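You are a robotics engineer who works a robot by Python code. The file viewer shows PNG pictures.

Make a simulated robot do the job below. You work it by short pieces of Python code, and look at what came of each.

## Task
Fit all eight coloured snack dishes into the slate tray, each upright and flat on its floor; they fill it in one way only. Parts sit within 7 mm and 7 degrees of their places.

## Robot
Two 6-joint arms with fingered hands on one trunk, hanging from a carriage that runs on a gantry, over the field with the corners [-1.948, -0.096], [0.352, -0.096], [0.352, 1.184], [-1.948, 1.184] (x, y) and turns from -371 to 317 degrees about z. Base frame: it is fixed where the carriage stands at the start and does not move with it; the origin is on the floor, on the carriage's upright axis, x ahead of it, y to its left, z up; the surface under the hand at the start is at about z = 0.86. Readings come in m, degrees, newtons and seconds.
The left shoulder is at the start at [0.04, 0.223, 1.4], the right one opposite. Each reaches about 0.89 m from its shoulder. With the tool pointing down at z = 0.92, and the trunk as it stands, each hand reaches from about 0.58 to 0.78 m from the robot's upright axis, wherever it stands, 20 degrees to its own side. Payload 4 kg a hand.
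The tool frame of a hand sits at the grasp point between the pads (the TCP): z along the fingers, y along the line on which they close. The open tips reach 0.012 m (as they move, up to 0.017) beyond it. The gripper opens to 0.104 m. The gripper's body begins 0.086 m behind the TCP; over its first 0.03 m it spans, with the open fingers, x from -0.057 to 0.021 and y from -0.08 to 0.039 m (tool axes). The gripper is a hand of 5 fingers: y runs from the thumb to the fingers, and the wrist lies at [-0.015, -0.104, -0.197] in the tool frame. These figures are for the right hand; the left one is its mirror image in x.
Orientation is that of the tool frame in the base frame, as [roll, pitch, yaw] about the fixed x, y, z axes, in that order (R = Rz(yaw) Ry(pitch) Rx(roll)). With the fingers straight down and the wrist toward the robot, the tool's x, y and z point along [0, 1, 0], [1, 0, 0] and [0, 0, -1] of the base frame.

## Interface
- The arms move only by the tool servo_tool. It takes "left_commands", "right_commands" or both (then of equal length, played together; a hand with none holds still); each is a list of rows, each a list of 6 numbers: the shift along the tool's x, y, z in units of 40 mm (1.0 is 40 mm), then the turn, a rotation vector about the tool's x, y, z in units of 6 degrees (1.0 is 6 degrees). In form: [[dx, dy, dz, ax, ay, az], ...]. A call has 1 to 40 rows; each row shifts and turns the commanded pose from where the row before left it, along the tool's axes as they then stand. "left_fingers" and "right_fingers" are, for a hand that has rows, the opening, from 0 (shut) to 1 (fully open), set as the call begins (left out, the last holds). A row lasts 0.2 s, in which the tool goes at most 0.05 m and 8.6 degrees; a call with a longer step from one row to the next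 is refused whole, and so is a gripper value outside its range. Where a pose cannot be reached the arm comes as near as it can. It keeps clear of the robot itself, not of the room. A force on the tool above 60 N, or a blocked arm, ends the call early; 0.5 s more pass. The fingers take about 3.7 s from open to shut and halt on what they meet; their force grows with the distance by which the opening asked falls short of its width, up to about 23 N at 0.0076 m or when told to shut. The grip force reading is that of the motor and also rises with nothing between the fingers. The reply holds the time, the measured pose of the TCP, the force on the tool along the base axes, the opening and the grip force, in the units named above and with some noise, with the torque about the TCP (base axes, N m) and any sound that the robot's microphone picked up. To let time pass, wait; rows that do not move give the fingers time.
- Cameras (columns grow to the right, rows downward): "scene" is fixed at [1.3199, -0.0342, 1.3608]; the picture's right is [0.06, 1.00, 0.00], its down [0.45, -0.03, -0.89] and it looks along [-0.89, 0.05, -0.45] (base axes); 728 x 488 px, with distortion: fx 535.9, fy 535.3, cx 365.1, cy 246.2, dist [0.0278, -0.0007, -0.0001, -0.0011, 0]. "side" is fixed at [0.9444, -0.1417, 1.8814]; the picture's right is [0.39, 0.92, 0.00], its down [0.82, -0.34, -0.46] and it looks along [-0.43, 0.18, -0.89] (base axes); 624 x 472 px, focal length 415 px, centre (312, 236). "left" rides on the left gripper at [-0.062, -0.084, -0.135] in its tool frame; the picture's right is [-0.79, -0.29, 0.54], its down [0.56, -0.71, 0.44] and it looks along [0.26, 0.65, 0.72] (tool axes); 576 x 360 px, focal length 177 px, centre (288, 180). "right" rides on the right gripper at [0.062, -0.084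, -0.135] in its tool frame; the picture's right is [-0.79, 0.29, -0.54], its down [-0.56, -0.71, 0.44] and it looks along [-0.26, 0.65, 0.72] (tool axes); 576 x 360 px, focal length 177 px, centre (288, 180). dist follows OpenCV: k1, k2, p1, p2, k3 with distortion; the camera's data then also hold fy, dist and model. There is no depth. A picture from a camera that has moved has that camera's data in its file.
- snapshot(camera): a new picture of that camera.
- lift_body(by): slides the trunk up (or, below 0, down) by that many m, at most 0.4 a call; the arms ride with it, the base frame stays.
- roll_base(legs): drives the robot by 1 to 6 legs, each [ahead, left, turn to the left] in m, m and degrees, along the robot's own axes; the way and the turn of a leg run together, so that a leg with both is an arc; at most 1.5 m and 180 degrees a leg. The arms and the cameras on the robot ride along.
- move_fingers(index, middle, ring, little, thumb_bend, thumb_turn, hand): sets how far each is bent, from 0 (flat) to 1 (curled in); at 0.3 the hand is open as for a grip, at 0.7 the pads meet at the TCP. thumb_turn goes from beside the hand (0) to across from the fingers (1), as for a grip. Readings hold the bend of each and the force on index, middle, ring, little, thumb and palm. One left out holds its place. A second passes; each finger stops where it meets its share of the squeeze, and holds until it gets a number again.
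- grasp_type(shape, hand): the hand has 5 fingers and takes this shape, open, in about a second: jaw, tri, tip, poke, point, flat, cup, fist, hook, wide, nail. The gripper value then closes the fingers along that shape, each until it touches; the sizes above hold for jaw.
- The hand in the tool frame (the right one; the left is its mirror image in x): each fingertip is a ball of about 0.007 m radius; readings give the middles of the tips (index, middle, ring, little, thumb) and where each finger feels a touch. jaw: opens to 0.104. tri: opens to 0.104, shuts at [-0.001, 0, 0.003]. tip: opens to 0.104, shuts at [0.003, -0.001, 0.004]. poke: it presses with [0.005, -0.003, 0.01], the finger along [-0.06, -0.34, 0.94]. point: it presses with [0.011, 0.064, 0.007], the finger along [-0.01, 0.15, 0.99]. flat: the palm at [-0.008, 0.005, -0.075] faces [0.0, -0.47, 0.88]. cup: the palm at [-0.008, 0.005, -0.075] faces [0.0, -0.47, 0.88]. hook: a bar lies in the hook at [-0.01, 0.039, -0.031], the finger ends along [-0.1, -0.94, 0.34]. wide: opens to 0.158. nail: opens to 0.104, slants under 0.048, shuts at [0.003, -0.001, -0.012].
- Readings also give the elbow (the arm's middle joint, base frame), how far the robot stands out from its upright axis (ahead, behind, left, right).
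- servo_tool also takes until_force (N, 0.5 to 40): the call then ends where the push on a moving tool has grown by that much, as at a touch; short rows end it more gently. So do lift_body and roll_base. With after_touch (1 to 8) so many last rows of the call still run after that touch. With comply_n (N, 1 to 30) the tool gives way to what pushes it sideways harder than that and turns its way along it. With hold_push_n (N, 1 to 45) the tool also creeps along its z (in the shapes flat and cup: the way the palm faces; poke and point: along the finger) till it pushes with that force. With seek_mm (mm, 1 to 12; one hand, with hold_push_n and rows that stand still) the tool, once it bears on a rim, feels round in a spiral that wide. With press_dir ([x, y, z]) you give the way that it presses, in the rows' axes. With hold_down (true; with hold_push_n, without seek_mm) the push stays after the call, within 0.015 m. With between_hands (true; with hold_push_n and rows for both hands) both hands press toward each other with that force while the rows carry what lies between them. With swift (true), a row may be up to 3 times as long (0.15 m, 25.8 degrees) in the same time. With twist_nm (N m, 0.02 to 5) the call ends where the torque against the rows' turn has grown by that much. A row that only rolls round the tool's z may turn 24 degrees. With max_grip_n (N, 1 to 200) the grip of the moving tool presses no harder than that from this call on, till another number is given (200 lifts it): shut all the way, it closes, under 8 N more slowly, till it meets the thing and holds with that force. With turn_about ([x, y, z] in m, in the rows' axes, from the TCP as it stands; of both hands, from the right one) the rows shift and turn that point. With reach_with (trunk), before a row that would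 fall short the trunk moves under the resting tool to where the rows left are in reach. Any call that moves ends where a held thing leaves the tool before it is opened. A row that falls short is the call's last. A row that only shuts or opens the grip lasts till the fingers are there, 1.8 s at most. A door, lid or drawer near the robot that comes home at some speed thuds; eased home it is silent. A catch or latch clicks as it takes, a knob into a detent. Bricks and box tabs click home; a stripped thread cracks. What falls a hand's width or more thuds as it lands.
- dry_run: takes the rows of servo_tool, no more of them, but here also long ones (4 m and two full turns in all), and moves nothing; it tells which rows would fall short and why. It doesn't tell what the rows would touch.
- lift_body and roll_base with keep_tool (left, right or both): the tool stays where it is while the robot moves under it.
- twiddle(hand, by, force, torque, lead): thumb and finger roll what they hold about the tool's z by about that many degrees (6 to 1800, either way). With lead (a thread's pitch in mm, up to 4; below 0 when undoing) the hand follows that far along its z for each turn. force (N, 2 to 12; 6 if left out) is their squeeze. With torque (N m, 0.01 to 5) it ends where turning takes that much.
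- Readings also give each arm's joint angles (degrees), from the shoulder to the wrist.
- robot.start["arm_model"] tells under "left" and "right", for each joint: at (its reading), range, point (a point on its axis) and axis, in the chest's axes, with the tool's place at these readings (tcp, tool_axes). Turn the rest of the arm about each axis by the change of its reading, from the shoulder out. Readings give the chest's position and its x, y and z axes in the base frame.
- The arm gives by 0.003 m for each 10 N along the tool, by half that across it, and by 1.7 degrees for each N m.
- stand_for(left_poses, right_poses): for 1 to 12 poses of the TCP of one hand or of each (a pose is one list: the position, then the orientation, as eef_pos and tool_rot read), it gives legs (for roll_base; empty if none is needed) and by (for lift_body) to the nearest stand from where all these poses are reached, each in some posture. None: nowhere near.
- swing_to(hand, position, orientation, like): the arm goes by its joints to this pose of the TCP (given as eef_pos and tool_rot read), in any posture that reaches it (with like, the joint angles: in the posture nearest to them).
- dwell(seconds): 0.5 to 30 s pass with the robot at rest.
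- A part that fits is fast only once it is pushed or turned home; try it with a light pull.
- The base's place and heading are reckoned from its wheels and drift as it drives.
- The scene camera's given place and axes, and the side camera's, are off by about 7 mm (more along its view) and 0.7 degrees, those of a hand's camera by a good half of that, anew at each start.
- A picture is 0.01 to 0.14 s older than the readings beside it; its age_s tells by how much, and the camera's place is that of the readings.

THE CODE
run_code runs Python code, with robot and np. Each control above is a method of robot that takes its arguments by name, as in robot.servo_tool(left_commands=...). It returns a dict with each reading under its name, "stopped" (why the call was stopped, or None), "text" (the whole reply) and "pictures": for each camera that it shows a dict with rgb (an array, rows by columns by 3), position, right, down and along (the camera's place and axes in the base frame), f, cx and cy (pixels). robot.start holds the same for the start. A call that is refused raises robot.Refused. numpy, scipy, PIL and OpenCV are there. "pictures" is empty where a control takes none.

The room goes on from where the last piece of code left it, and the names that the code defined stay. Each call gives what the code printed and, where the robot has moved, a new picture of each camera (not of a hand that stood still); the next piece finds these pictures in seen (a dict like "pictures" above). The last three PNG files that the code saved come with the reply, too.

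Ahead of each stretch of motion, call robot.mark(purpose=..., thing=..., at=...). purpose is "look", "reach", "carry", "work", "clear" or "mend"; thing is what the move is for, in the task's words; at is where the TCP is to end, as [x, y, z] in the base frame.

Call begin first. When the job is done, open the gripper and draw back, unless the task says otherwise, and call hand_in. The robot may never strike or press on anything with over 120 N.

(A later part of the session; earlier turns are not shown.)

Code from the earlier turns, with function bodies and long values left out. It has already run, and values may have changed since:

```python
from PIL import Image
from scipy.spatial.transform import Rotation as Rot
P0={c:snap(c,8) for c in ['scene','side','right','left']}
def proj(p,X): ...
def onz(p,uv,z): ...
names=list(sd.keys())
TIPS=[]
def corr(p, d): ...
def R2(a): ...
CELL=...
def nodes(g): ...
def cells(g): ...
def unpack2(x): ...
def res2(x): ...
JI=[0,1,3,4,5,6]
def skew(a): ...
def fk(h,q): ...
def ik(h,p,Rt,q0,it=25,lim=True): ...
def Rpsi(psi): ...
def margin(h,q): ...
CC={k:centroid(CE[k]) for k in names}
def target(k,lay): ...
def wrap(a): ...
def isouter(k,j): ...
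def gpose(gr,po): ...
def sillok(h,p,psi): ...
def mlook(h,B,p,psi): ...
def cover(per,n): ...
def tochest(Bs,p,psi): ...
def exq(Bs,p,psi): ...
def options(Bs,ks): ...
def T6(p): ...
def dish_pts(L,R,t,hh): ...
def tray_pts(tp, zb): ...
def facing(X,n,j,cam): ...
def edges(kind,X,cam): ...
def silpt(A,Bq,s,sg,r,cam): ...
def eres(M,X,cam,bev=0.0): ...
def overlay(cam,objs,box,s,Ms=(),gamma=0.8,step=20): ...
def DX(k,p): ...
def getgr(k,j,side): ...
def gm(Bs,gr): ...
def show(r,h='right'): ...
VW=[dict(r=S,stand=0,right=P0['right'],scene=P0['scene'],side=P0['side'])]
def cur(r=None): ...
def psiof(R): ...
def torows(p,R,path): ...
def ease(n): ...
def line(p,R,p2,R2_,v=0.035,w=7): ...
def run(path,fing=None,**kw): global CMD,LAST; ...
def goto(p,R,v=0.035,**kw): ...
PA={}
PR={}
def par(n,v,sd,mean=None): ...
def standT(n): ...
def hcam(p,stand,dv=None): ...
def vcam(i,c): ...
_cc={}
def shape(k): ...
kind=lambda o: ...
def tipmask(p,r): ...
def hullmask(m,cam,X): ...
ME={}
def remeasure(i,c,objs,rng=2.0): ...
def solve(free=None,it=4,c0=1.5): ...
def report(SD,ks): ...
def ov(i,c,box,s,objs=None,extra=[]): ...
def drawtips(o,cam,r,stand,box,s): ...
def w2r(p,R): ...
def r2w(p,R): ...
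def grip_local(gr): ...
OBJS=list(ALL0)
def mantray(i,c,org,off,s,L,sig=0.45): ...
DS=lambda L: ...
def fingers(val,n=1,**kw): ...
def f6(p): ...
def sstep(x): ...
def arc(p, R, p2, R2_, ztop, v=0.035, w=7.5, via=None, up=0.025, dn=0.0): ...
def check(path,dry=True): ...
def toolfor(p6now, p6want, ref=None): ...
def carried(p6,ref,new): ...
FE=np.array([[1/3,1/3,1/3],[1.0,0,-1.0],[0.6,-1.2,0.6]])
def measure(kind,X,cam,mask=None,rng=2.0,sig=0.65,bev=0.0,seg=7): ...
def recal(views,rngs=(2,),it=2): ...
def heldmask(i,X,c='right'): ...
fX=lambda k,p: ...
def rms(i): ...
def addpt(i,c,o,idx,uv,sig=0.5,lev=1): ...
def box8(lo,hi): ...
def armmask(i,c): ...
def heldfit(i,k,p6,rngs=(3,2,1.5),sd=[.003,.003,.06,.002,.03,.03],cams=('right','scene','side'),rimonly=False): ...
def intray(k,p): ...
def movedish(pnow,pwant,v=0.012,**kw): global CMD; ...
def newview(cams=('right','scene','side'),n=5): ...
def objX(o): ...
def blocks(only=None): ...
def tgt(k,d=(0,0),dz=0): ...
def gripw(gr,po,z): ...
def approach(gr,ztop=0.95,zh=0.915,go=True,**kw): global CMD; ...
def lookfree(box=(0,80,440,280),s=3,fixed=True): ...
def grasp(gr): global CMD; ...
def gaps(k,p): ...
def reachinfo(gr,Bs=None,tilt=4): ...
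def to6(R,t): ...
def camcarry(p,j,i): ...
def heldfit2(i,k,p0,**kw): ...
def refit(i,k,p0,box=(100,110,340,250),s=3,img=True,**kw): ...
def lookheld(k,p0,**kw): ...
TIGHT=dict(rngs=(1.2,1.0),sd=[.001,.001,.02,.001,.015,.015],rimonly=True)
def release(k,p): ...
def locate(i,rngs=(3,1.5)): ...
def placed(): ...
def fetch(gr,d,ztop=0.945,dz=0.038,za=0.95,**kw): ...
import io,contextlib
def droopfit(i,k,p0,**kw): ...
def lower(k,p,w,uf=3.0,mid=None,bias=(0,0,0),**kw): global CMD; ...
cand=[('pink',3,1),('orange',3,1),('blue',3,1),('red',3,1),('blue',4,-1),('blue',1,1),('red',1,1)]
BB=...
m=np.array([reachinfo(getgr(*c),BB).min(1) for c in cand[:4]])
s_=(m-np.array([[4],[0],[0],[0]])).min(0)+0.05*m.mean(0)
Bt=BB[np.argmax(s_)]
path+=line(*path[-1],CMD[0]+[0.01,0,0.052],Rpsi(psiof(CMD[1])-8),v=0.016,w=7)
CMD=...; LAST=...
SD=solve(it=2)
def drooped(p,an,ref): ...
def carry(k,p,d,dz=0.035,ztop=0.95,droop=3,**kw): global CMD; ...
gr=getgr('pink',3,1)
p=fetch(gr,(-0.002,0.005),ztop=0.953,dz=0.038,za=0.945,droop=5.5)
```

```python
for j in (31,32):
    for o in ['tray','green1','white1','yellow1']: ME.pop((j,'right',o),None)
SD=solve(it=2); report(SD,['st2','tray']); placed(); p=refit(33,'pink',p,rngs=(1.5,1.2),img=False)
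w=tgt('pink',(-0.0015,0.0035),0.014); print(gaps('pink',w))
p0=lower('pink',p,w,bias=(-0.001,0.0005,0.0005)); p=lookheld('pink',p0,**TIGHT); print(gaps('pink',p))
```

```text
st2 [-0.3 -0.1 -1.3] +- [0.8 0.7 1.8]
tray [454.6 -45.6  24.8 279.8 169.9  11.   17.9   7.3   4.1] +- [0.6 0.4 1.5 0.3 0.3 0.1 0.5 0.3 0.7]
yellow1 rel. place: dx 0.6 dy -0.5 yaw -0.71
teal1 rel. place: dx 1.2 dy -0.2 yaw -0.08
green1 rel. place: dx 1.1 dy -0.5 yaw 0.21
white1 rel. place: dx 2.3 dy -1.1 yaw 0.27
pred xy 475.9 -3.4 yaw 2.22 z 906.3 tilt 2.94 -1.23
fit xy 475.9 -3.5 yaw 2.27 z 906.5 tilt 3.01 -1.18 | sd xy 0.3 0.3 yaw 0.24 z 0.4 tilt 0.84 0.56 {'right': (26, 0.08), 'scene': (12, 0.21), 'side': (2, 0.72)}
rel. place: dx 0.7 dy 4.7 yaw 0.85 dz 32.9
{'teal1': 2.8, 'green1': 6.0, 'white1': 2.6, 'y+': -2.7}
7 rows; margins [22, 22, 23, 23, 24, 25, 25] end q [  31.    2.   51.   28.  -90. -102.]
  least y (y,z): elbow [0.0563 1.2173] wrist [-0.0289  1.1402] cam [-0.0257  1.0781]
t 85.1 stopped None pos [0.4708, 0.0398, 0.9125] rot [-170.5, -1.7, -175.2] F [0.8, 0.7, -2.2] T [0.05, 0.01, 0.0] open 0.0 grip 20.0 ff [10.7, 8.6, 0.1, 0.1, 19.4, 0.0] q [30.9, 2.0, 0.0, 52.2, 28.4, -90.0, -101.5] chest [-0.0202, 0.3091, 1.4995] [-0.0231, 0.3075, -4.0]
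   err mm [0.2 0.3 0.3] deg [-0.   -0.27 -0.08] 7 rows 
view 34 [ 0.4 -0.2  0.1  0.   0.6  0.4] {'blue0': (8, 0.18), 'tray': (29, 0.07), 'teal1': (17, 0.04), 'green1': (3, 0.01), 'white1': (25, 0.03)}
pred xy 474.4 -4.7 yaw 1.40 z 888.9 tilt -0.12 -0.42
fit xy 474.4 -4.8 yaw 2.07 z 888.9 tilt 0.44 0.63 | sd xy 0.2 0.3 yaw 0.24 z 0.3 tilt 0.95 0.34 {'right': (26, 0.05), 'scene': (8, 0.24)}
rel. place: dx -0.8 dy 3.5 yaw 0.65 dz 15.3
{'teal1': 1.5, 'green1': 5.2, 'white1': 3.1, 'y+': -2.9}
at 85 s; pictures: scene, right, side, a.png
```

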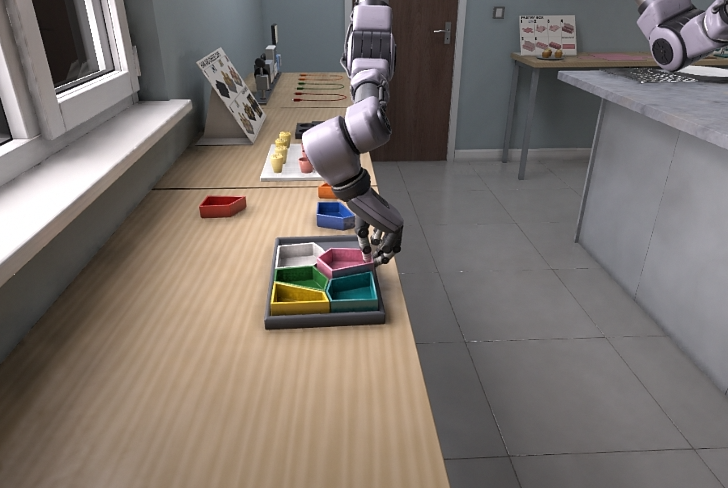

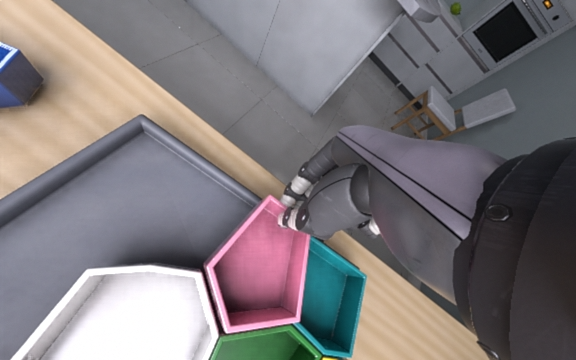

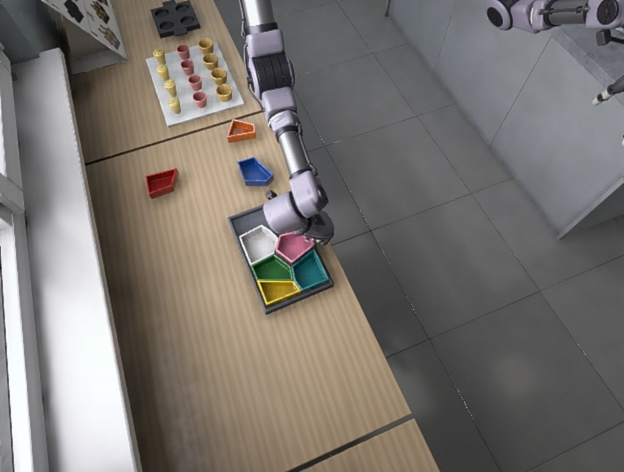

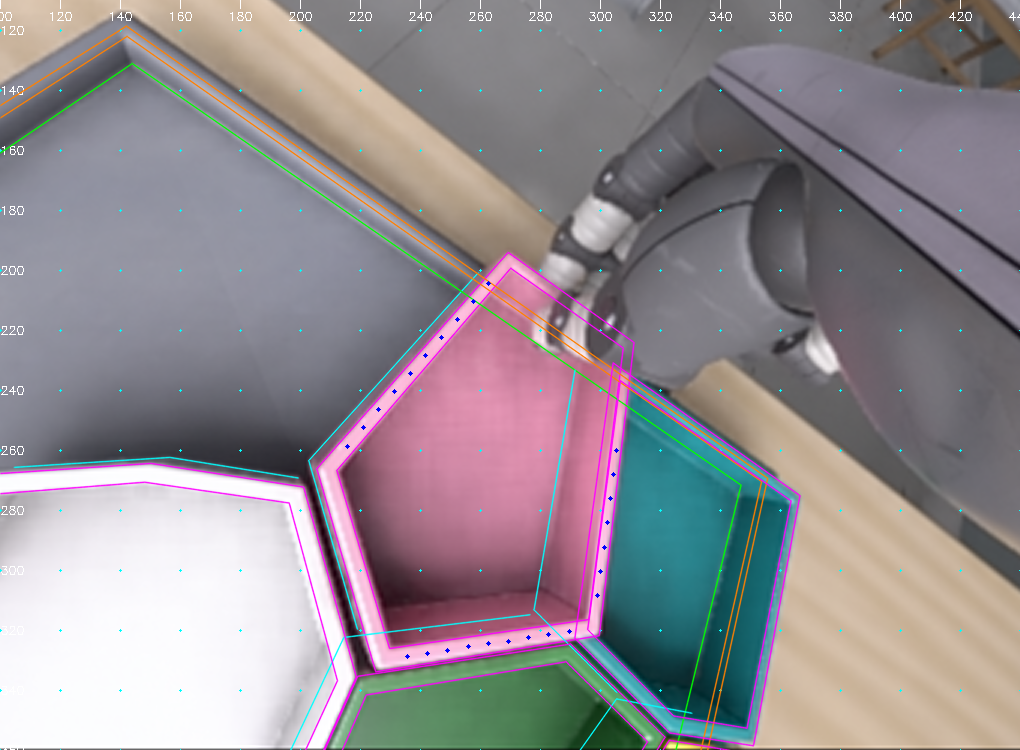

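```python
w=tgt('pink',(0.0019,-0.0005),0.0003); print(gaps('pink',w))
p0=lower('pink',p,w); p=lookheld('pink',p0,box=(160,170,260,190),**TIGHT); print(gaps('pink',p),LAST['right_touch'])
```

```text
{'teal1': 0.7, 'green1': 0.9, 'white1': 1.5, 'y+': 1.3}
5 rows; margins [25, 25, 23, 22, 21] end q [  33.    2.   46.   28.  -85. -103.]
  least y (y,z): elbow [0.055  1.2269] wrist [-0.031   1.1222] cam [-0.0273  1.0567]
t 86.7 stopped None pos [0.4753, 0.0362, 0.8983] rot [-170.1, -1.1, -175.6] F [-0.2, -0.3, -1.7] T [0.04, 0.03, 0.03] open 0.0 grip 20.4 ff [10.8, 8.6, 0.0, 0.1, 19.3, 0.0] q [32.6, 2.1, 0.0, 46.6, 28.2, -86.0, -103.2] chest [-0.0203, 0.3091, 1.4995] [-0.0231, 0.3075, -4.0]
   err mm [1.5 0.1 1.1] deg [ 0.09 -0.    0.26] 5 rows 
view 35 [ 0.5  0.6 -0.5  0.7 -1.5  1.3] {'blue0': (7, 0.16), 'tray': (29, 0.08), 'teal1': (18, 0.04), 'green1': (3, 0.31), 'white1': (27, 0.05)}
pred xy 477.0 -9.0 yaw 1.57 z 874.9 tilt -0.08 0.16
fit xy 477.0 -8.9 yaw 1.56 z 875.2 tilt 0.19 0.25 | sd xy 0.2 0.2 yaw 0.22 z 0.4 tilt 0.75 0.38 {'right': (26, 0.05), 'scene': (7, 0.54), 'side': (1, 0.7)}
rel. place: dx 1.8 dy -0.6 yaw 0.14 dz 1.5
{'teal1': 0.7, 'green1': 0.8, 'white1': 1.4, 'y+': 1.4} [[0.0067, 0.0031, 0.0053], [-0.01, 0.0025, 0.0041], None, None, [-0.0005, -0.0002, 0.0022]]
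at 87 s; pictures: scene, right, side, a.png
```

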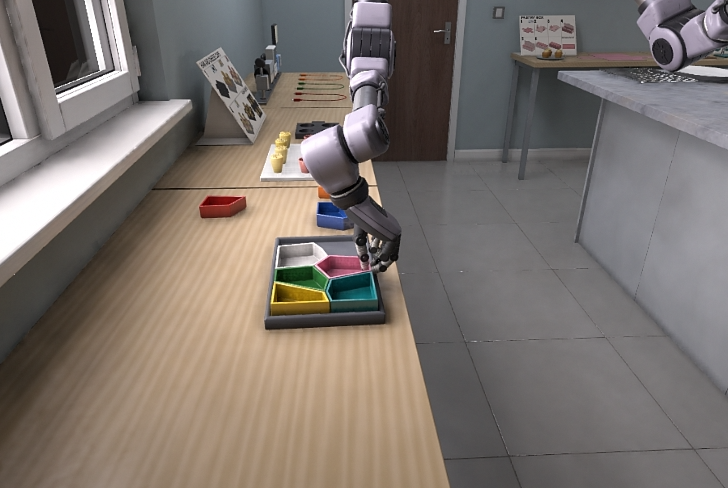

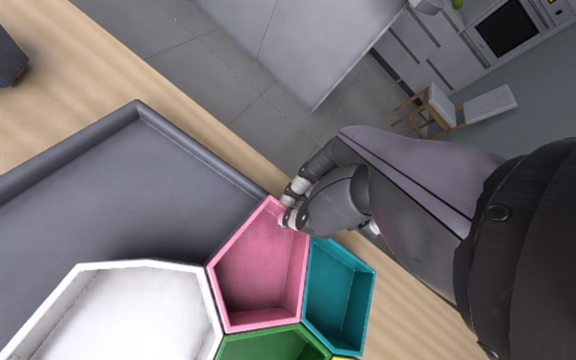

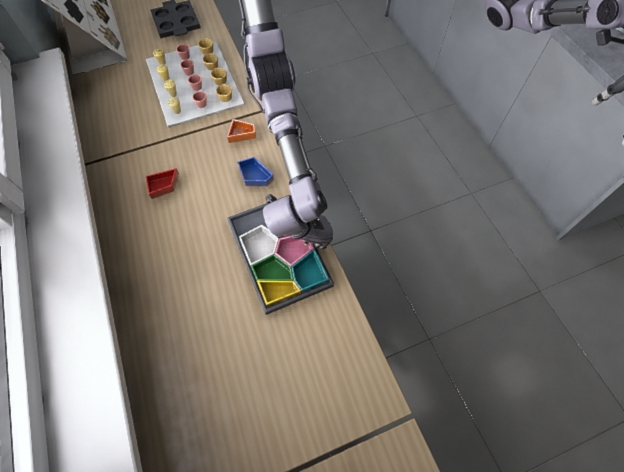

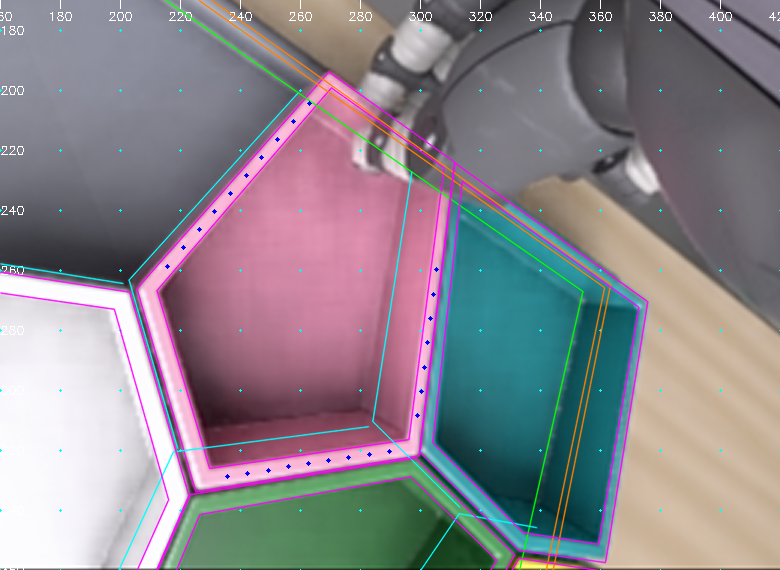

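```python
def release(k,p):
    robot.mark(purpose='clear',thing=k+' snack dish',at=(cur()[0]+[0,0,0.035]).tolist())
    dz=float(np.clip(p[3]-tgt(k)[3],0,0.002)); run([(CMD[0]-[0,0,dz],CMD[1])],fing=0.14); p=lookheld(k,p,img=False,**TIGHT); print(gaps(k,p))
    par(k+'1',p[:3],[.003,.003,.05]); OBJS.append(k+'1'); i=len(VW)-1; VW[i]['objs']=list(OBJS); del VW[i]['rightmask']; remeasure(i,'right',OBJS,1.2)
release('pink',p)
gr=getgr('orange',3,1); print(reachinfo(gr).round())
for via in [None,(0,-0.04),(0,-0.08)]: approach(gr,ztop=0.95,go=False,via=via)
print('board',onz(vcam(0,'scene'),[(260,181),(354,179)],0.864),'cups',onz(vcam(0,'scene'),[(277,172),(335,172)],0.872))
```

```text
t 87.5 stopped None pos [0.4735, 0.0363, 0.8961] rot [-169.8, -1.3, -175.7] F [0.4, -0.1, 0.4] T [-0.07, 0.01, 0.0] open 0.0034 grip 0.0 ff [0.0, 0.0, 0.0, 0.1, 0.1, 0.0] q [32.8, 2.1, 0.0, 45.9, 28.1, -85.5, -103.4] chest [-0.0202, 0.309, 1.4995] [-0.0231, 0.3075, -4.0]
   err mm [-0.3  0.2  0.5] deg [-0.22  0.17  0.16] 1 rows 
view 36 [ 0.6  0.6  0.2 -0.7  0.5  2.7] {'blue0': (6, 0.13), 'tray': (29, 0.03), 'teal1': (17, 0.06), 'green1': (3, 0.19), 'white1': (27, 0.06)}
pred xy 476.7 -9.0 yaw 1.55 z 873.1 tilt 0.17 0.27
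fit xy 477.3 -9.0 yaw 1.63 z 874.3 tilt 0.56 -0.30 | sd xy 0.2 0.2 yaw 0.23 z 0.4 tilt 0.84 0.37 {'right': (26, 0.05), 'scene': (7, 0.6), 'side': (1, 0.72)}
rel. place: dx 2.1 dy -0.8 yaw 0.21 dz 0.7
{'teal1': 0.5, 'green1': 0.5, 'white1': 1.1, 'y+': 1.6}
[[17. 15. 15. 16. 22.]]
32 rows; margins [23, 24, 21, 21, 23, 25, 28, 32, 33, 33, 33, 31, 29, 27, 25, 25, 24, 24, 22, 20, 18, 17, 16, 15, 14, 14, 13, 14, 14, 15, 16, 16] end q [-49.  -7. 111. -40. -79. 122.]
  least y (y,z): elbow [0.0248 1.1598] wrist [-0.05   1.159] cam [-0.0267  1.0523]
  dry: right hand would fall short: row 27 (row 27: the arm would meet the robot's body; short by 0.009 m and 4.0 degrees; another posture of the arm reaches the last pose; with reach_with the robot looks for a place from which the rows are in reach)
right fingertips at the last pose, as now bent (base frame): [[0.004, -0.056, 0.911], [-0.011, -0.049, 0.911], [-0.017, -0.022, 0.977], [-0.03, -0.013, 0.98
32 rows; margins [23, 24, 21, 22, 23, 26, 29, 32, 36, 38, 35, 32, 30, 28, 27, 26, 25, 25, 24, 24, 23, 22, 20, 19, 18, 17, 17, 17, 16, 16, 16, 16] end q [-49.  -7. 111. -40. -79. 122.]
  least y (y,z): elbow [-0.0077  1.1741] wrist [-0.0721  1.159 ] cam [-0.0279  1.0906]
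  dry: every row is in reach
right fingertips at the last pose, as now bent (base frame): [[0.004, -0.056, 0.911], [-0.011, -0.048, 0.911], [-0.017, -0.022, 0.977], [-0.031, -0.013, 0.983], [0.011, -0.027, 0.911]]
32 rows; margins [23, 24, 21, 22, 23, 26, 29, 33, 38, 39, 36, 34, 31, 30, 28, 27, 26, 26, 26, 24, 23, 21, 20, 19, 18, 17, 17, 17, 17, 17, 17, 16] end q [-49.  -7. 111. -40. -79. 122.]
  least y (y,z): elbow [-0.0449  1.1931] wrist [-0.0979  1.1584] cam [-0.0386  1.0934]
  dry: every row is in reach
right fingertips at the last pose, as now bent (base frame): [[0.004, -0.056, 0.911], [-0.011, -0.048, 0.911], [-0.017, -0.022, 0.977], [-0.03, -0.013, 0.983], [0.011, -0.027, 0.911]]
board [[-0.0904 -0.2208  0.864 ]
 [-0.0938  0.0359  0.864 ]] cups [[-0.1414 -0.1785  0.872 ]
 [-0.1332 -0.0158  0.872 ]]
at 88 s; pictures: scene, right, side
```

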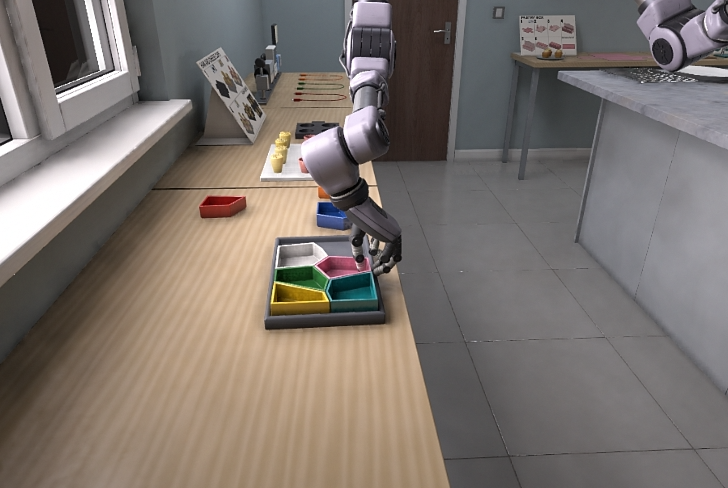

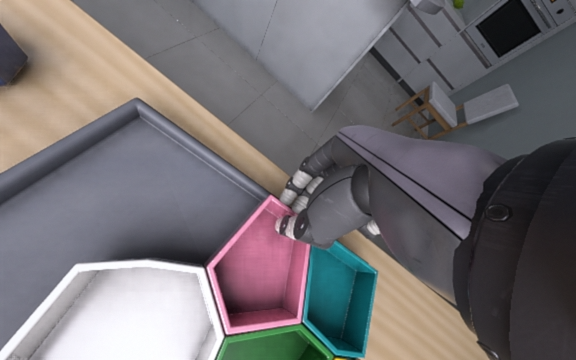

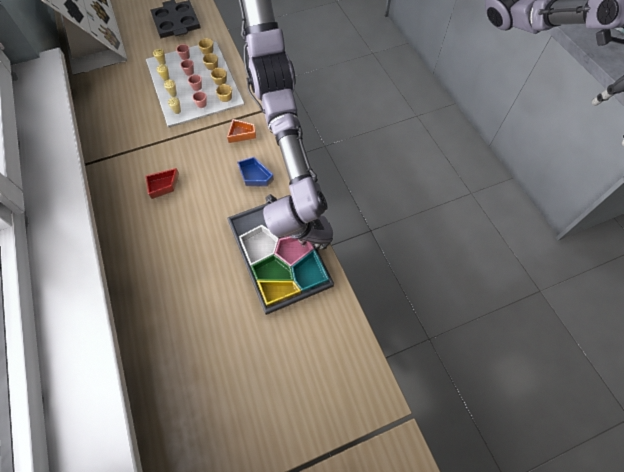

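```python
def check(path,dry=True):
    cp=np.array(LAST['chest position']); Rc=np.array(LAST['chest axes']).T; q=np.radians(np.array(LAST['right_joint angles'])[JI]); ms=[];lo=[]
    for p,R in path:
        q,e=ik('right',Rc.T@(p-cp),(Rc.T@R)[None],q,12,lim=False); ms.append(margin('right',q)[0] if e[0]<1e-3 else -99)
        PT=fk('right',q)[2][0]@Rc.T+cp; lo.append([PT[2,1],PT[4,1],(p+R@[.062,-.084,-.135])[1]])
    print(len(path),'rows; least margin',round(min(ms)),'least y of elbow, wrist, camera',np.min(lo,0))
    if np.min(lo)<-0.39: return -1
    if dry:
        t=robot.dry_run(right_commands=torows(*CMD,path))['text']
        if 'every row is in reach' not in t: print(t[:300]); return -1
    return min(ms)
def fetch(gr,d,ztop=0.945,dz=0.038,za=0.95,avia=None,**kw):
    global PG
    k=gr['k']
    if not approach(gr,ztop=za,via=avia): return None
    i=lookfree(); solve(it=2); remeasure(i,'right',OBJS,1.5); SD=solve(it=1); report(SD,['st2','v%d'%i]); print(rms(i)); placed()
    Image.fromarray(ov(i,'right',(150,150,220,210),3)).save('b.png'); q=rms(i).get(k+'0',(0,9))
    if np.abs(PA['v%d'%i][:3]).max()<0.002 and q[0]>10 and q[1]<0.3:
        PG=grasp(gr)
        if PG is not None: return carry(k,PG,d,dz=dz,ztop=ztop,**kw)
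p=fetch(gr,(-0.010,0.0),ztop=0.948,dz=0.038,za=0.95,avia=(0,-0.06),droop=4,via=(0,-0.07))
```

```text
32 rows; least margin 16 least y of elbow, wrist, camera [-0.0259 -0.0845 -0.0324]
t 94.6 stopped None pos [0.0046, -0.0406, 0.9138] rot [-179.9, 0.0, -26.8] F [-0.1, 0.1, -0.4] T [0.0, 0.0, -0.06] open 0.0199 grip 0.0 ff [0.0, 0.1, 0.0, 0.1, 0.0, 0.1] q [-48.8, -6.8, 0.0, 111.0, -40.2, -78.8, 122.1] chest [-0.0202, 0.309, 1.4995] [-0.0231, 0.3075, -4.0]
   err mm [-0.1 -0.3 -1.2] deg [ 0.09 -0.04 -0.2 ] 32 rows 
view 37 [-1.  -0.7  0.1  4.2 -3.5 -5.4] {'orange0': (37, 0.58), 'blue0': (30, 0.18), 'red0': (30, 0.24)}
st2 [-0.1 -0.1 -0.8] +- [0.7 0.5 1.5]
v37 [-0.6 -0.4  0.1  2.7 -1.9 -3.1] +- [0.4 0.4 0.4 1.2 1.7 1.4]
{'orange0': (37, 0.25), 'blue0': (30, 0.12), 'red0': (30, 0.17)}
yellow1 rel. place: dx 0.5 dy -0.4 yaw -0.72
teal1 rel. place: dx 1.2 dy -0.1 yaw -0.13
green1 rel. place: dx 1.0 dy -0.5 yaw 0.30
white1 rel. place: dx 2.4 dy -1.1 yaw 0.26
pink1 rel. place: dx 2.4 dy -1.1 yaw -0.24
local corr [-0.8  1.   0.2]
t 95.8 stopped None pos [0.0045, -0.0368, 0.8893] rot [-179.9, -0.1, -26.9] F [-0.6, -0.1, -0.3] T [0.01, 0.03, -0.04] open 0.0199 grip 0.1 ff [0.0, 0.1, 0.1, 0.0, 0.0, 0.0] q [-46.9, -6.6, 0.0, 105.4, -40.7, -76.2, 124.8] chest [-0.0202, 0.3091, 1.4995] [-0.0231, 0.3075, -4.0]
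   err mm [1.1 2.  1.7] deg [ 0.04 -0.13 -0.1 ] 4 rows 
t 97.5 stopped None pos [0.0043, -0.0369, 0.8892] rot [-179.9, -0.1, -26.9] F [0.2, -0.8, -0.1] T [-0.03, 0.01, 0.01] open 0.0003 grip 20.2 ff [10.0, 8.1, 0.1, 0.0, 18.1, 0.0] q [-46.9, -6.6, 0.0, 105.4, -40.7, -76.2, 124.9] chest [-0.0202, 0.309, 1.4995] [-0.0231, 0.3075, -4.0]
   err mm [0.9 1.9 1.6] deg [ 0.04 -0.13 -0.1 ] 1 rows 
[[0.0059, 0.002, 0.0035], [-0.0098, 0.0009, 0.0024], None, None, [0.0, -0.0028, 0.0024]]
view 38 [0.4 0.2 0.3 1.2 1.9 0.5] {'blue0': (37, 0.14), 'red0': (23, 0.13)}
pred xy 19.2 -12.2 yaw 149.16 z 863.4 tilt 0.00 0.00
fit xy 19.3 -10.4 yaw 148.48 z 863.3 tilt -0.48 1.02 | sd xy 0.3 0.3 yaw 0.35 z 0.5 tilt 0.62 0.45 {'right': (35, 0.27), 'scene': (9, 0.58), 'side': (6, 0.27)}
rel. place: dx -391.1 dy -4.6 yaw 147.03 dz -10.3
33 rows; least margin 14 least y of elbow, wrist, camera [-0.0617 -0.1014 -0.0502]
t 104.5 stopped None pos [0.3979, 0.0343, 0.9355] rot [-175.3, -1.0, -173.8] F [0.0, 0.0, -0.9] T [0.04, 0.0, -0.02] open 0.0003 grip 20.2 ff [10.3, 8.2, 0.0, 0.0, 18.3, 0.0] q [15.0, 6.7, 0.0, 79.9, 38.5, -101.2, -96.6] chest [-0.0201, 0.3092, 1.4995] [-0.0231, 0.3075, -4.0]
   err mm [-1.1 -0.3 -1.5] deg [0.27 0.24 0.13] 33 rows 
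view 39 [ 0.3 -0.7 -0.4 -0.5  0.2 -0.3] {'blue0': (35, 0.33), 'tray': (12, 0.25), 'teal1': (23, 0.22), 'white1': (14, 0.12), 'pink1': (15, 0.19)}
view 39 [ 0.3 -0.7 -0.5 -0.5  0.2 -0.2] {'blue0': (35, 0.34), 'tray': (12, 0.25), 'teal1': (23, 0.21), 'white1': (10, 0.1), 'pink1': (15, 0.2)}
pred xy 397.4 1.8 yaw 2.18 z 911.2 tilt -3.47 -2.59
fit xy 397.5 1.7 yaw 2.16 z 911.2 tilt -3.52 -2.60 | sd xy 0.2 0.3 yaw 0.25 z 0.3 tilt 0.56 0.32 {'right': (35, 0.08), 'scene': (10, 0.61), 'side': (4, 0.3)}
rel. place: dx -12.8 dy -2.1 yaw 0.71 dz 37.6
at 105 s; pictures: scene, right, side, b.png, a.png
```

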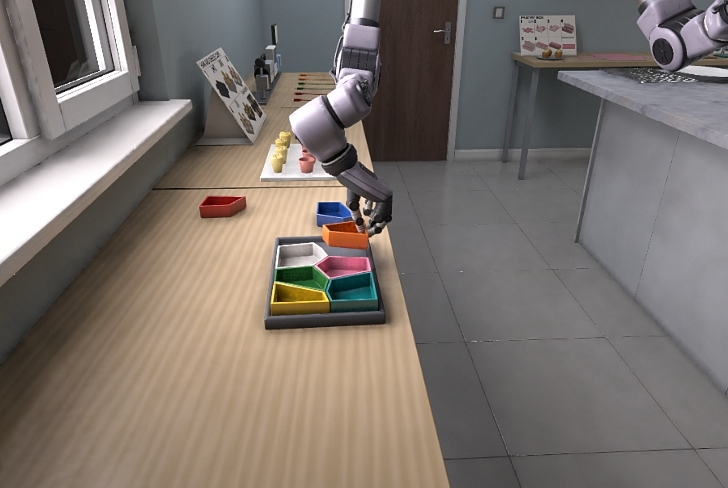

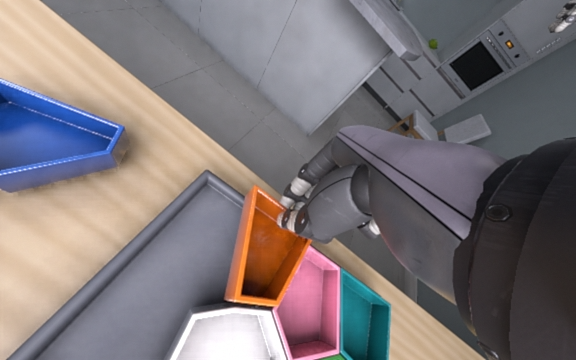

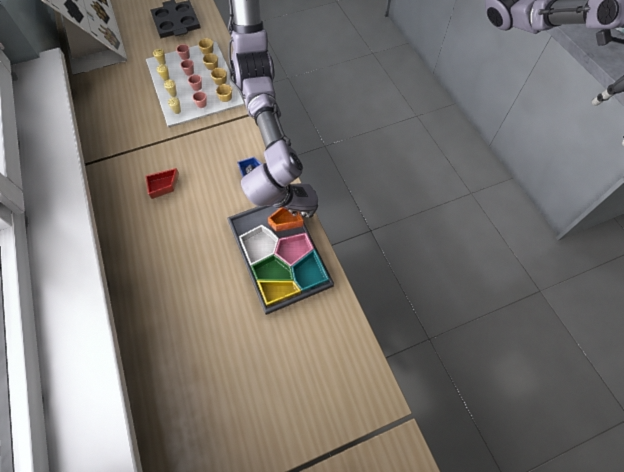

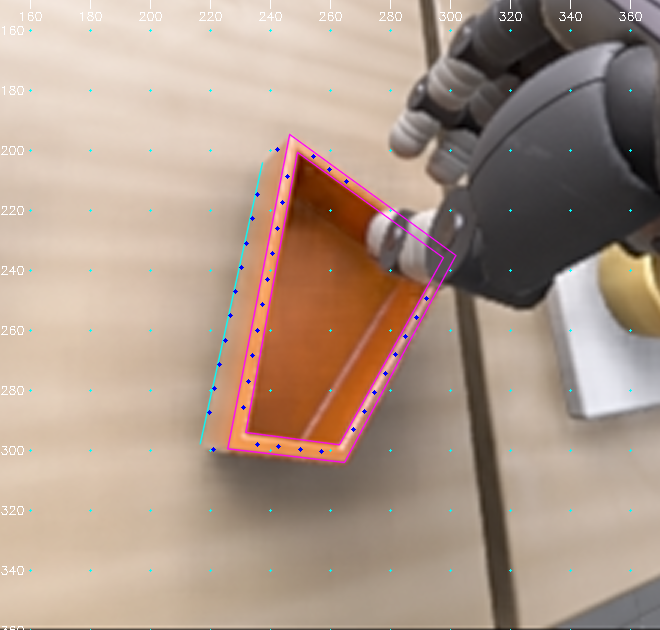

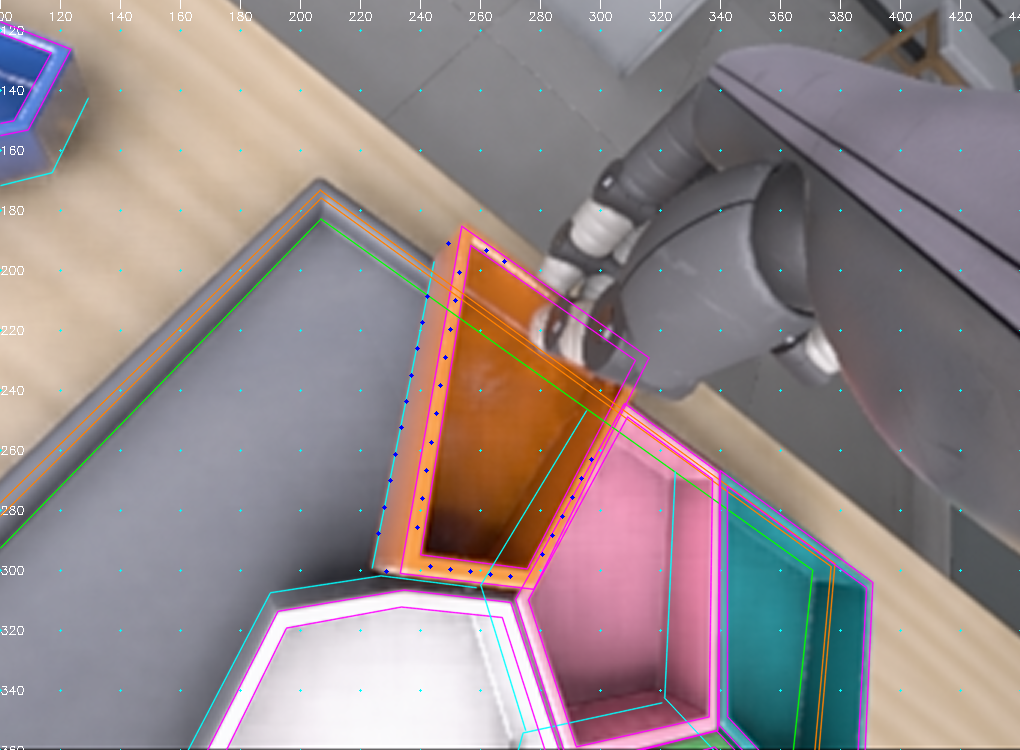

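```python
for k in names: par('d'+k,np.zeros(2*len(CELL[k])),0.0006)
def shape(k):
    key=PA['g'].tobytes()
    if key not in _cc:
        if len(_cc)>200: _cc.clear()
        CE=cells(PA['g']); _cc[key]={n:CE[n]-CC[n] for n in names}
    return _cc[key][k]+PA['d'+k].reshape(-1,2)
HB={}
def addheld(i):
    k,p=VW[i]['held']; n='h%d'%i; par(n,p,[.003,.003,.05,.003,.05,.05]); FE[0]=(1 if k=='white' else 0.3)/3
    for c in ['right','scene']:
        M=measure('dish',fX(k,p),vcam(i,c),tipmask(VW[i][c],VW[i]['r']) if c=='right' else armmask(i,c),1.3)
        if len(M)>2: HB[i,c]=([c,'z','g','d'+k,n]+(['st%d'%VW[i]['stand'],'v%d'%i] if c=='right' else []),lambda M=M,c=c:eres(M,fX(k,PA[n]),vcam(i,c)),True)
    FE[0]=1/3
def blocks(only=None):
    Bk=[]
    for (i,c,o),M in ME.items():
        dep=[c,'z',o]+(['g','d'+o[:-1]] if o!='tray' else [])+(['fl'] if o[-1] not in '0y' else [])+(['st%d'%VW[i]['stand'],'v%d'%i] if c=='right' else [])
        Bk.append((dep,lambda i=i,c=c,o=o,M=M:eres(M,objX(o),vcam(i,c),PA['tray'][8]),True))
    for v,X,uv,s in TIPS: Bk.append(([v],lambda v=v,X=X,uv=uv,s=s:(proj(corr(P0[v],PA[v]),X)[0]-uv)/s,True))
    return Bk+list(HB.values())
addheld(38); addheld(39); PR['h38'][0][3:]=[PA['z'][0],0,0]; PR['h38'][1][3:]=[0.0003,0.005,0.005]
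SD=solve(it=3)
for j in (37,38,39): remeasure(j,'right',VW[j]['objs'],1.5)
SD=solve(it=3); report(SD,['z','g','tray','dorange','dblue','dred','dwhite','dpink','v37','v39']); print(rms(37),rms(39)); placed()
p=refit(39,'orange',PA['h39'],rngs=(1.5,1.2),img=False)
box=(305,205,90,60); Image.fromarray(overlay(vcam(39,'scene'),[('dish',fX('orange',p))],box,8,[])).save('b.png')
```

```text
z [863.5  28. ] +- [0.4 0.1]
g [280.  169.8  94.8  93.4  55.  131.8 184.8  69.6 162.4 208.9  60.8  69.5  87.9  85.8 120.1  96.2 156.   68.8 207.5  94.7 248.   86.1   0.8] +- [1.6 0.9 0.8 0.7 0.7 1.  1.2 0.8 1.  1.2 0.6 0.6 0.7 0.7 0.8 0.7 0.9 0.6 1.2 0.7 1.3 0.6 0.2]
tray [454.6 -45.7  25.4 279.5 169.6  11.1  18.3   7.7   4.4] +- [0.5 0.4 1.4 0.3 0.3 0.1 0.4 0.3 0.7]
dorange [ 0.  -0.  -0.1  0.1  0.1 -0.2 -0.   0.1] +- [0.6 0.6 0.5 0.5 0.5 0.5 0.5 0.5]
dblue [ 0.1 -0.1  0.1 -0.2 -0.1  0.2  0.3  0.1 -0.4  0.2] +- [0.5 0.5 0.5 0.4 0.5 0.5 0.5 0.5 0.5 0.5]
dred [ 0.1  0.1  0.1 -0.1 -0.1 -0.1 -0.1  0.1] +- [0.5 0.5 0.5 0.5 0.5 0.5 0.5 0.5]
dwhite [ 0.  -0.1  0.1  0.  -0.1 -0.  -0.   0.   0.   0.   0.1  0.1] +- [0.5 0.5 0.5 0.4 0.5 0.5 0.5 0.5 0.5 0.5 0.5 0.5]
dpink [-0.2 -0.1  0.1  0.   0.1 -0.1 -0.1  0.1  0.1  0.1] +- [0.5 0.5 0.5 0.5 0.5 0.5 0.6 0.5 0.5 0.5]
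v37 [-0.8 -0.6  0.   3.1 -2.7 -3.5] +- [0.4 0.4 0.4 1.2 1.7 1.3]
v39 [ 0.5 -0.6 -0.6 -0.2 -0.5  0.2] +- [0.3 0.4 0.3 1.5 1.2 1. ]
{'orange0': (37, 0.15), 'blue0': (30, 0.09), 'red0': (30, 0.23)} {'blue0': (35, 0.17), 'tray': (12, 0.09), 'teal1': (23, 0.17), 'white1': (10, 0.07), 'pink1': (15, 0.08)}
yellow1 rel. place: dx 0.2 dy -0.3 yaw -0.65
teal1 rel. place: dx 0.9 dy -0.2 yaw -0.01
green1 rel. place: dx 0.9 dy -0.4 yaw 0.23
white1 rel. place: dx 2.3 dy -1.0 yaw 0.27
pink1 rel. place: dx 2.4 dy -1.1 yaw -0.37
pred xy 397.8 1.4 yaw 1.84 z 911.1 tilt -4.47 -2.71
fit xy 397.8 1.6 yaw 1.99 z 911.3 tilt -4.04 -2.86 | sd xy 0.2 0.3 yaw 0.26 z 0.3 tilt 0.54 0.31 {'right': (35, 0.09), 'scene': (10, 0.58), 'side': (4, 0.36)}
rel. place: dx -12.5 dy -2.2 yaw 0.54 dz 37.6
at 105 s; pictures: b.png
```

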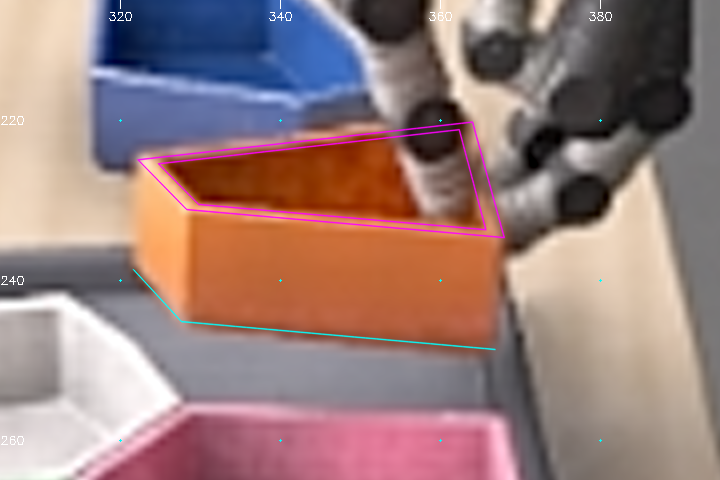

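```python
w=tgt('orange',(-0.009,-0.0018),0.003); print(gaps('orange',w)); q=p.copy(); q[4:]*=0.85
p0=lower('orange',q,w); p=lookheld('orange',p0,rngs=(1.5,1.2),sd=[.001,.001,.02,.001,.015,.015]); print(gaps('orange',p))
```

```text
{'white1': 4.1, 'y+': 2.4}
10 rows; least margin 13 least y of elbow, wrist, camera [ 0.0251 -0.0645 -0.0534]
t 106.9 stopped None pos [0.403, 0.0345, 0.9025] rot [-178.6, -2.9, -174.3] F [0.1, 1.2, -0.9] T [0.02, 0.0, -0.03] open 0.0003 grip 19.5 ff [10.1, 8.3, 0.1, 0.0, 18.4, 0.0] q [19.6, 7.2, 0.0, 66.5, 41.0, -96.6, -101.0] chest [-0.0202, 0.3091, 1.4995] [-0.0231, 0.3075, -4.0]
   err mm [ 0.2  1.2 -0.3] deg [-0.36 -0.19 -0.07] 10 rows 
view 40 [-0.1  0.1 -0.2  0.6 -1.7 -0.2] {'blue0': (37, 0.2), 'tray': (22, 0.07), 'teal1': (25, 0.14), 'white1': (19, 0.05), 'pink1': (20, 0.09)}
pred xy 402.7 1.8 yaw 1.49 z 877.2 tilt -1.06 -0.73
fit xy 403.1 1.5 yaw 2.76 z 877.0 tilt -0.78 0.86 | sd xy 0.3 0.3 yaw 0.27 z 0.4 tilt 0.62 0.39 {'right': (33, 0.08), 'scene': (10, 0.45), 'side': (1, 1.21)}
rel. place: dx -7.2 dy -2.4 yaw 1.31 dz 3.3
{'white1': 2.6, 'pink1': 9.7, 'y+': 2.3}
at 107 s; pictures: scene, right, side, a.png
```

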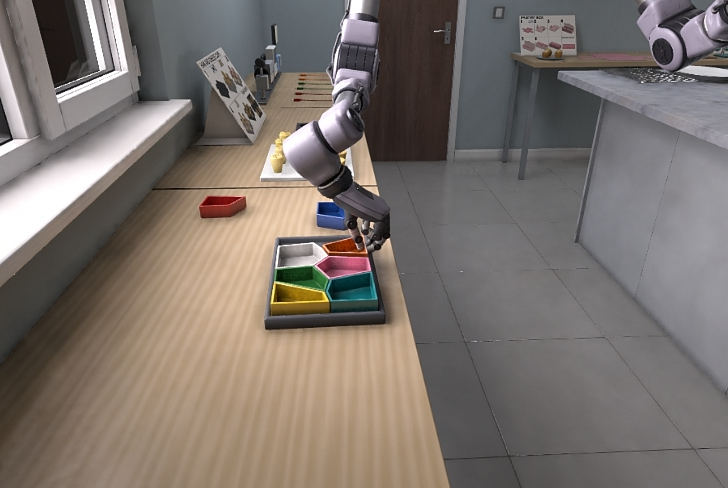

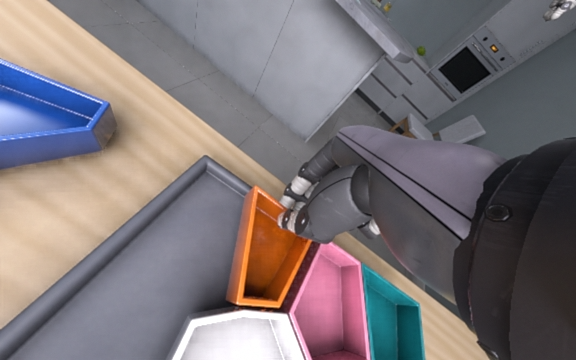

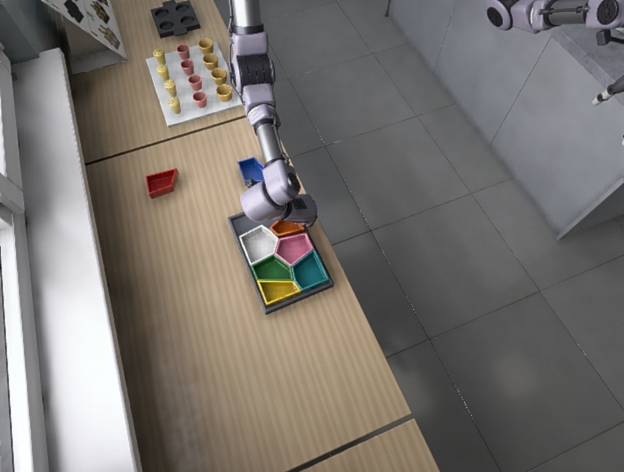

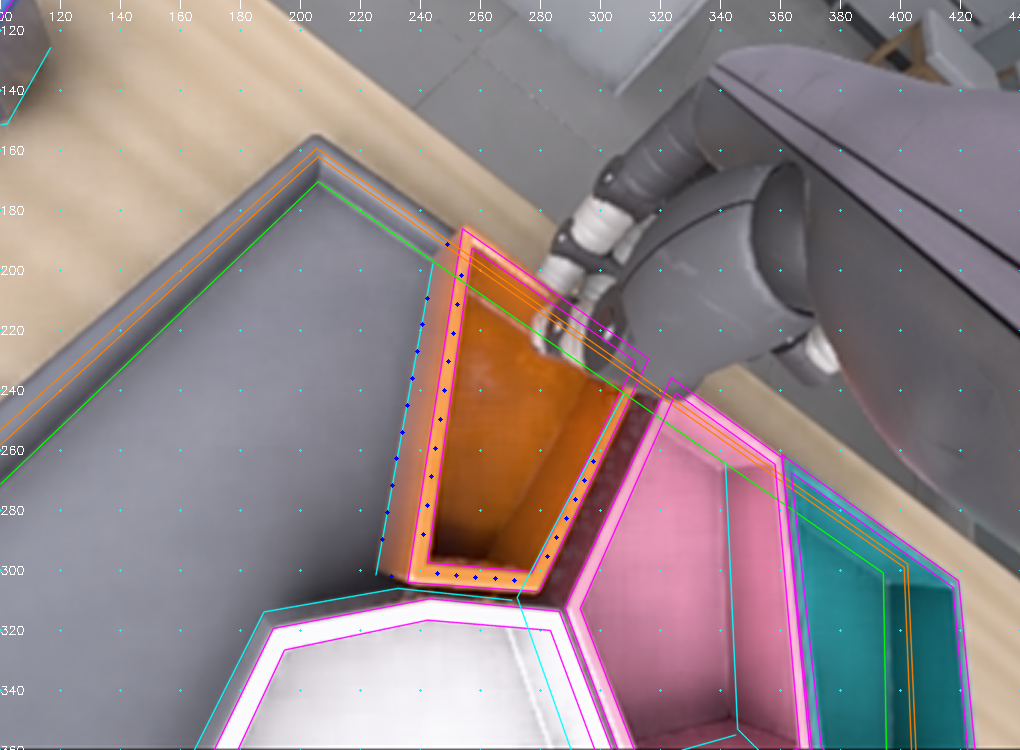

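```python
w=tgt('orange',(0.0028,-0.0003),0.0005); print(gaps('orange',w))
p0=movedish(p,w,v=0.004,until_force=3); p=lookheld('orange',p0,box=(160,150,260,200),**TIGHT); print(gaps('orange',p))
for c in [('blue',3,1),('blue',4,-1),('blue',0,1),('red',3,1),('red',1,1)]: print(c,reachinfo(getgr(*c)).round(),getgr(*c)['lever'])
```

```text
{'white1': 1.8, 'pink1': 1.3, 'y+': 0.9}
t 108.3 stopped None pos [0.4126, 0.0362, 0.9007] rot [-179.6, -2.0, -175.5] F [-0.9, -0.1, -1.0] T [0.0, 0.0, 0.01] open 0.0003 grip 20.0 ff [10.1, 8.1, 0.0, 0.0, 18.2, 0.0] q [21.0, 7.4, 0.0, 63.8, 42.3, -94.7, -101.5] chest [-0.0202, 0.3091, 1.4995] [-0.0231, 0.3075, -4.0]
   err mm [-0.7 -0.3  0.6] deg [0.31 0.06 0.07] 5 rows 
view 41 [-0.9 -0.9 -1.2  1.4 -2.2 -0.1] {'blue0': (35, 0.18), 'tray': (24, 0.09), 'teal1': (25, 0.17), 'white1': (16, 0.03), 'pink1': (11, 0.05)}
pred xy 412.4 4.0 yaw 1.59 z 873.7 tilt 0.41 0.12
fit xy 412.6 4.0 yaw 1.40 z 873.8 tilt 0.13 -0.33 | sd xy 0.5 0.4 yaw 0.33 z 0.5 tilt 0.80 0.63 {'right': (21, 0.07), 'scene': (5, 0.31)}
rel. place: dx 2.3 dy -0.2 yaw -0.06 dz 0.1
{'white1': 2.1, 'pink1': 1.8, 'y+': 0.7}
('blue', 3, 1) [[26. 28. 16. 18. 18.]] 0.03862667042564868
('blue', 4, -1) [[35. 35. 32. 33. 30.]] 0.036768110886348834
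('blue', 0, 1) [[ -3. -12.  14.  14.  19.]] 0.04770612898121812
('red', 3, 1) [[31. 21. 29. 30. 30.]] 0.038819701458602175
('red', 1, 1) [[43. 30. 32. 30. 34.]] 0.03717517419281663
at 108 s; pictures: scene, right, side, a.png
```

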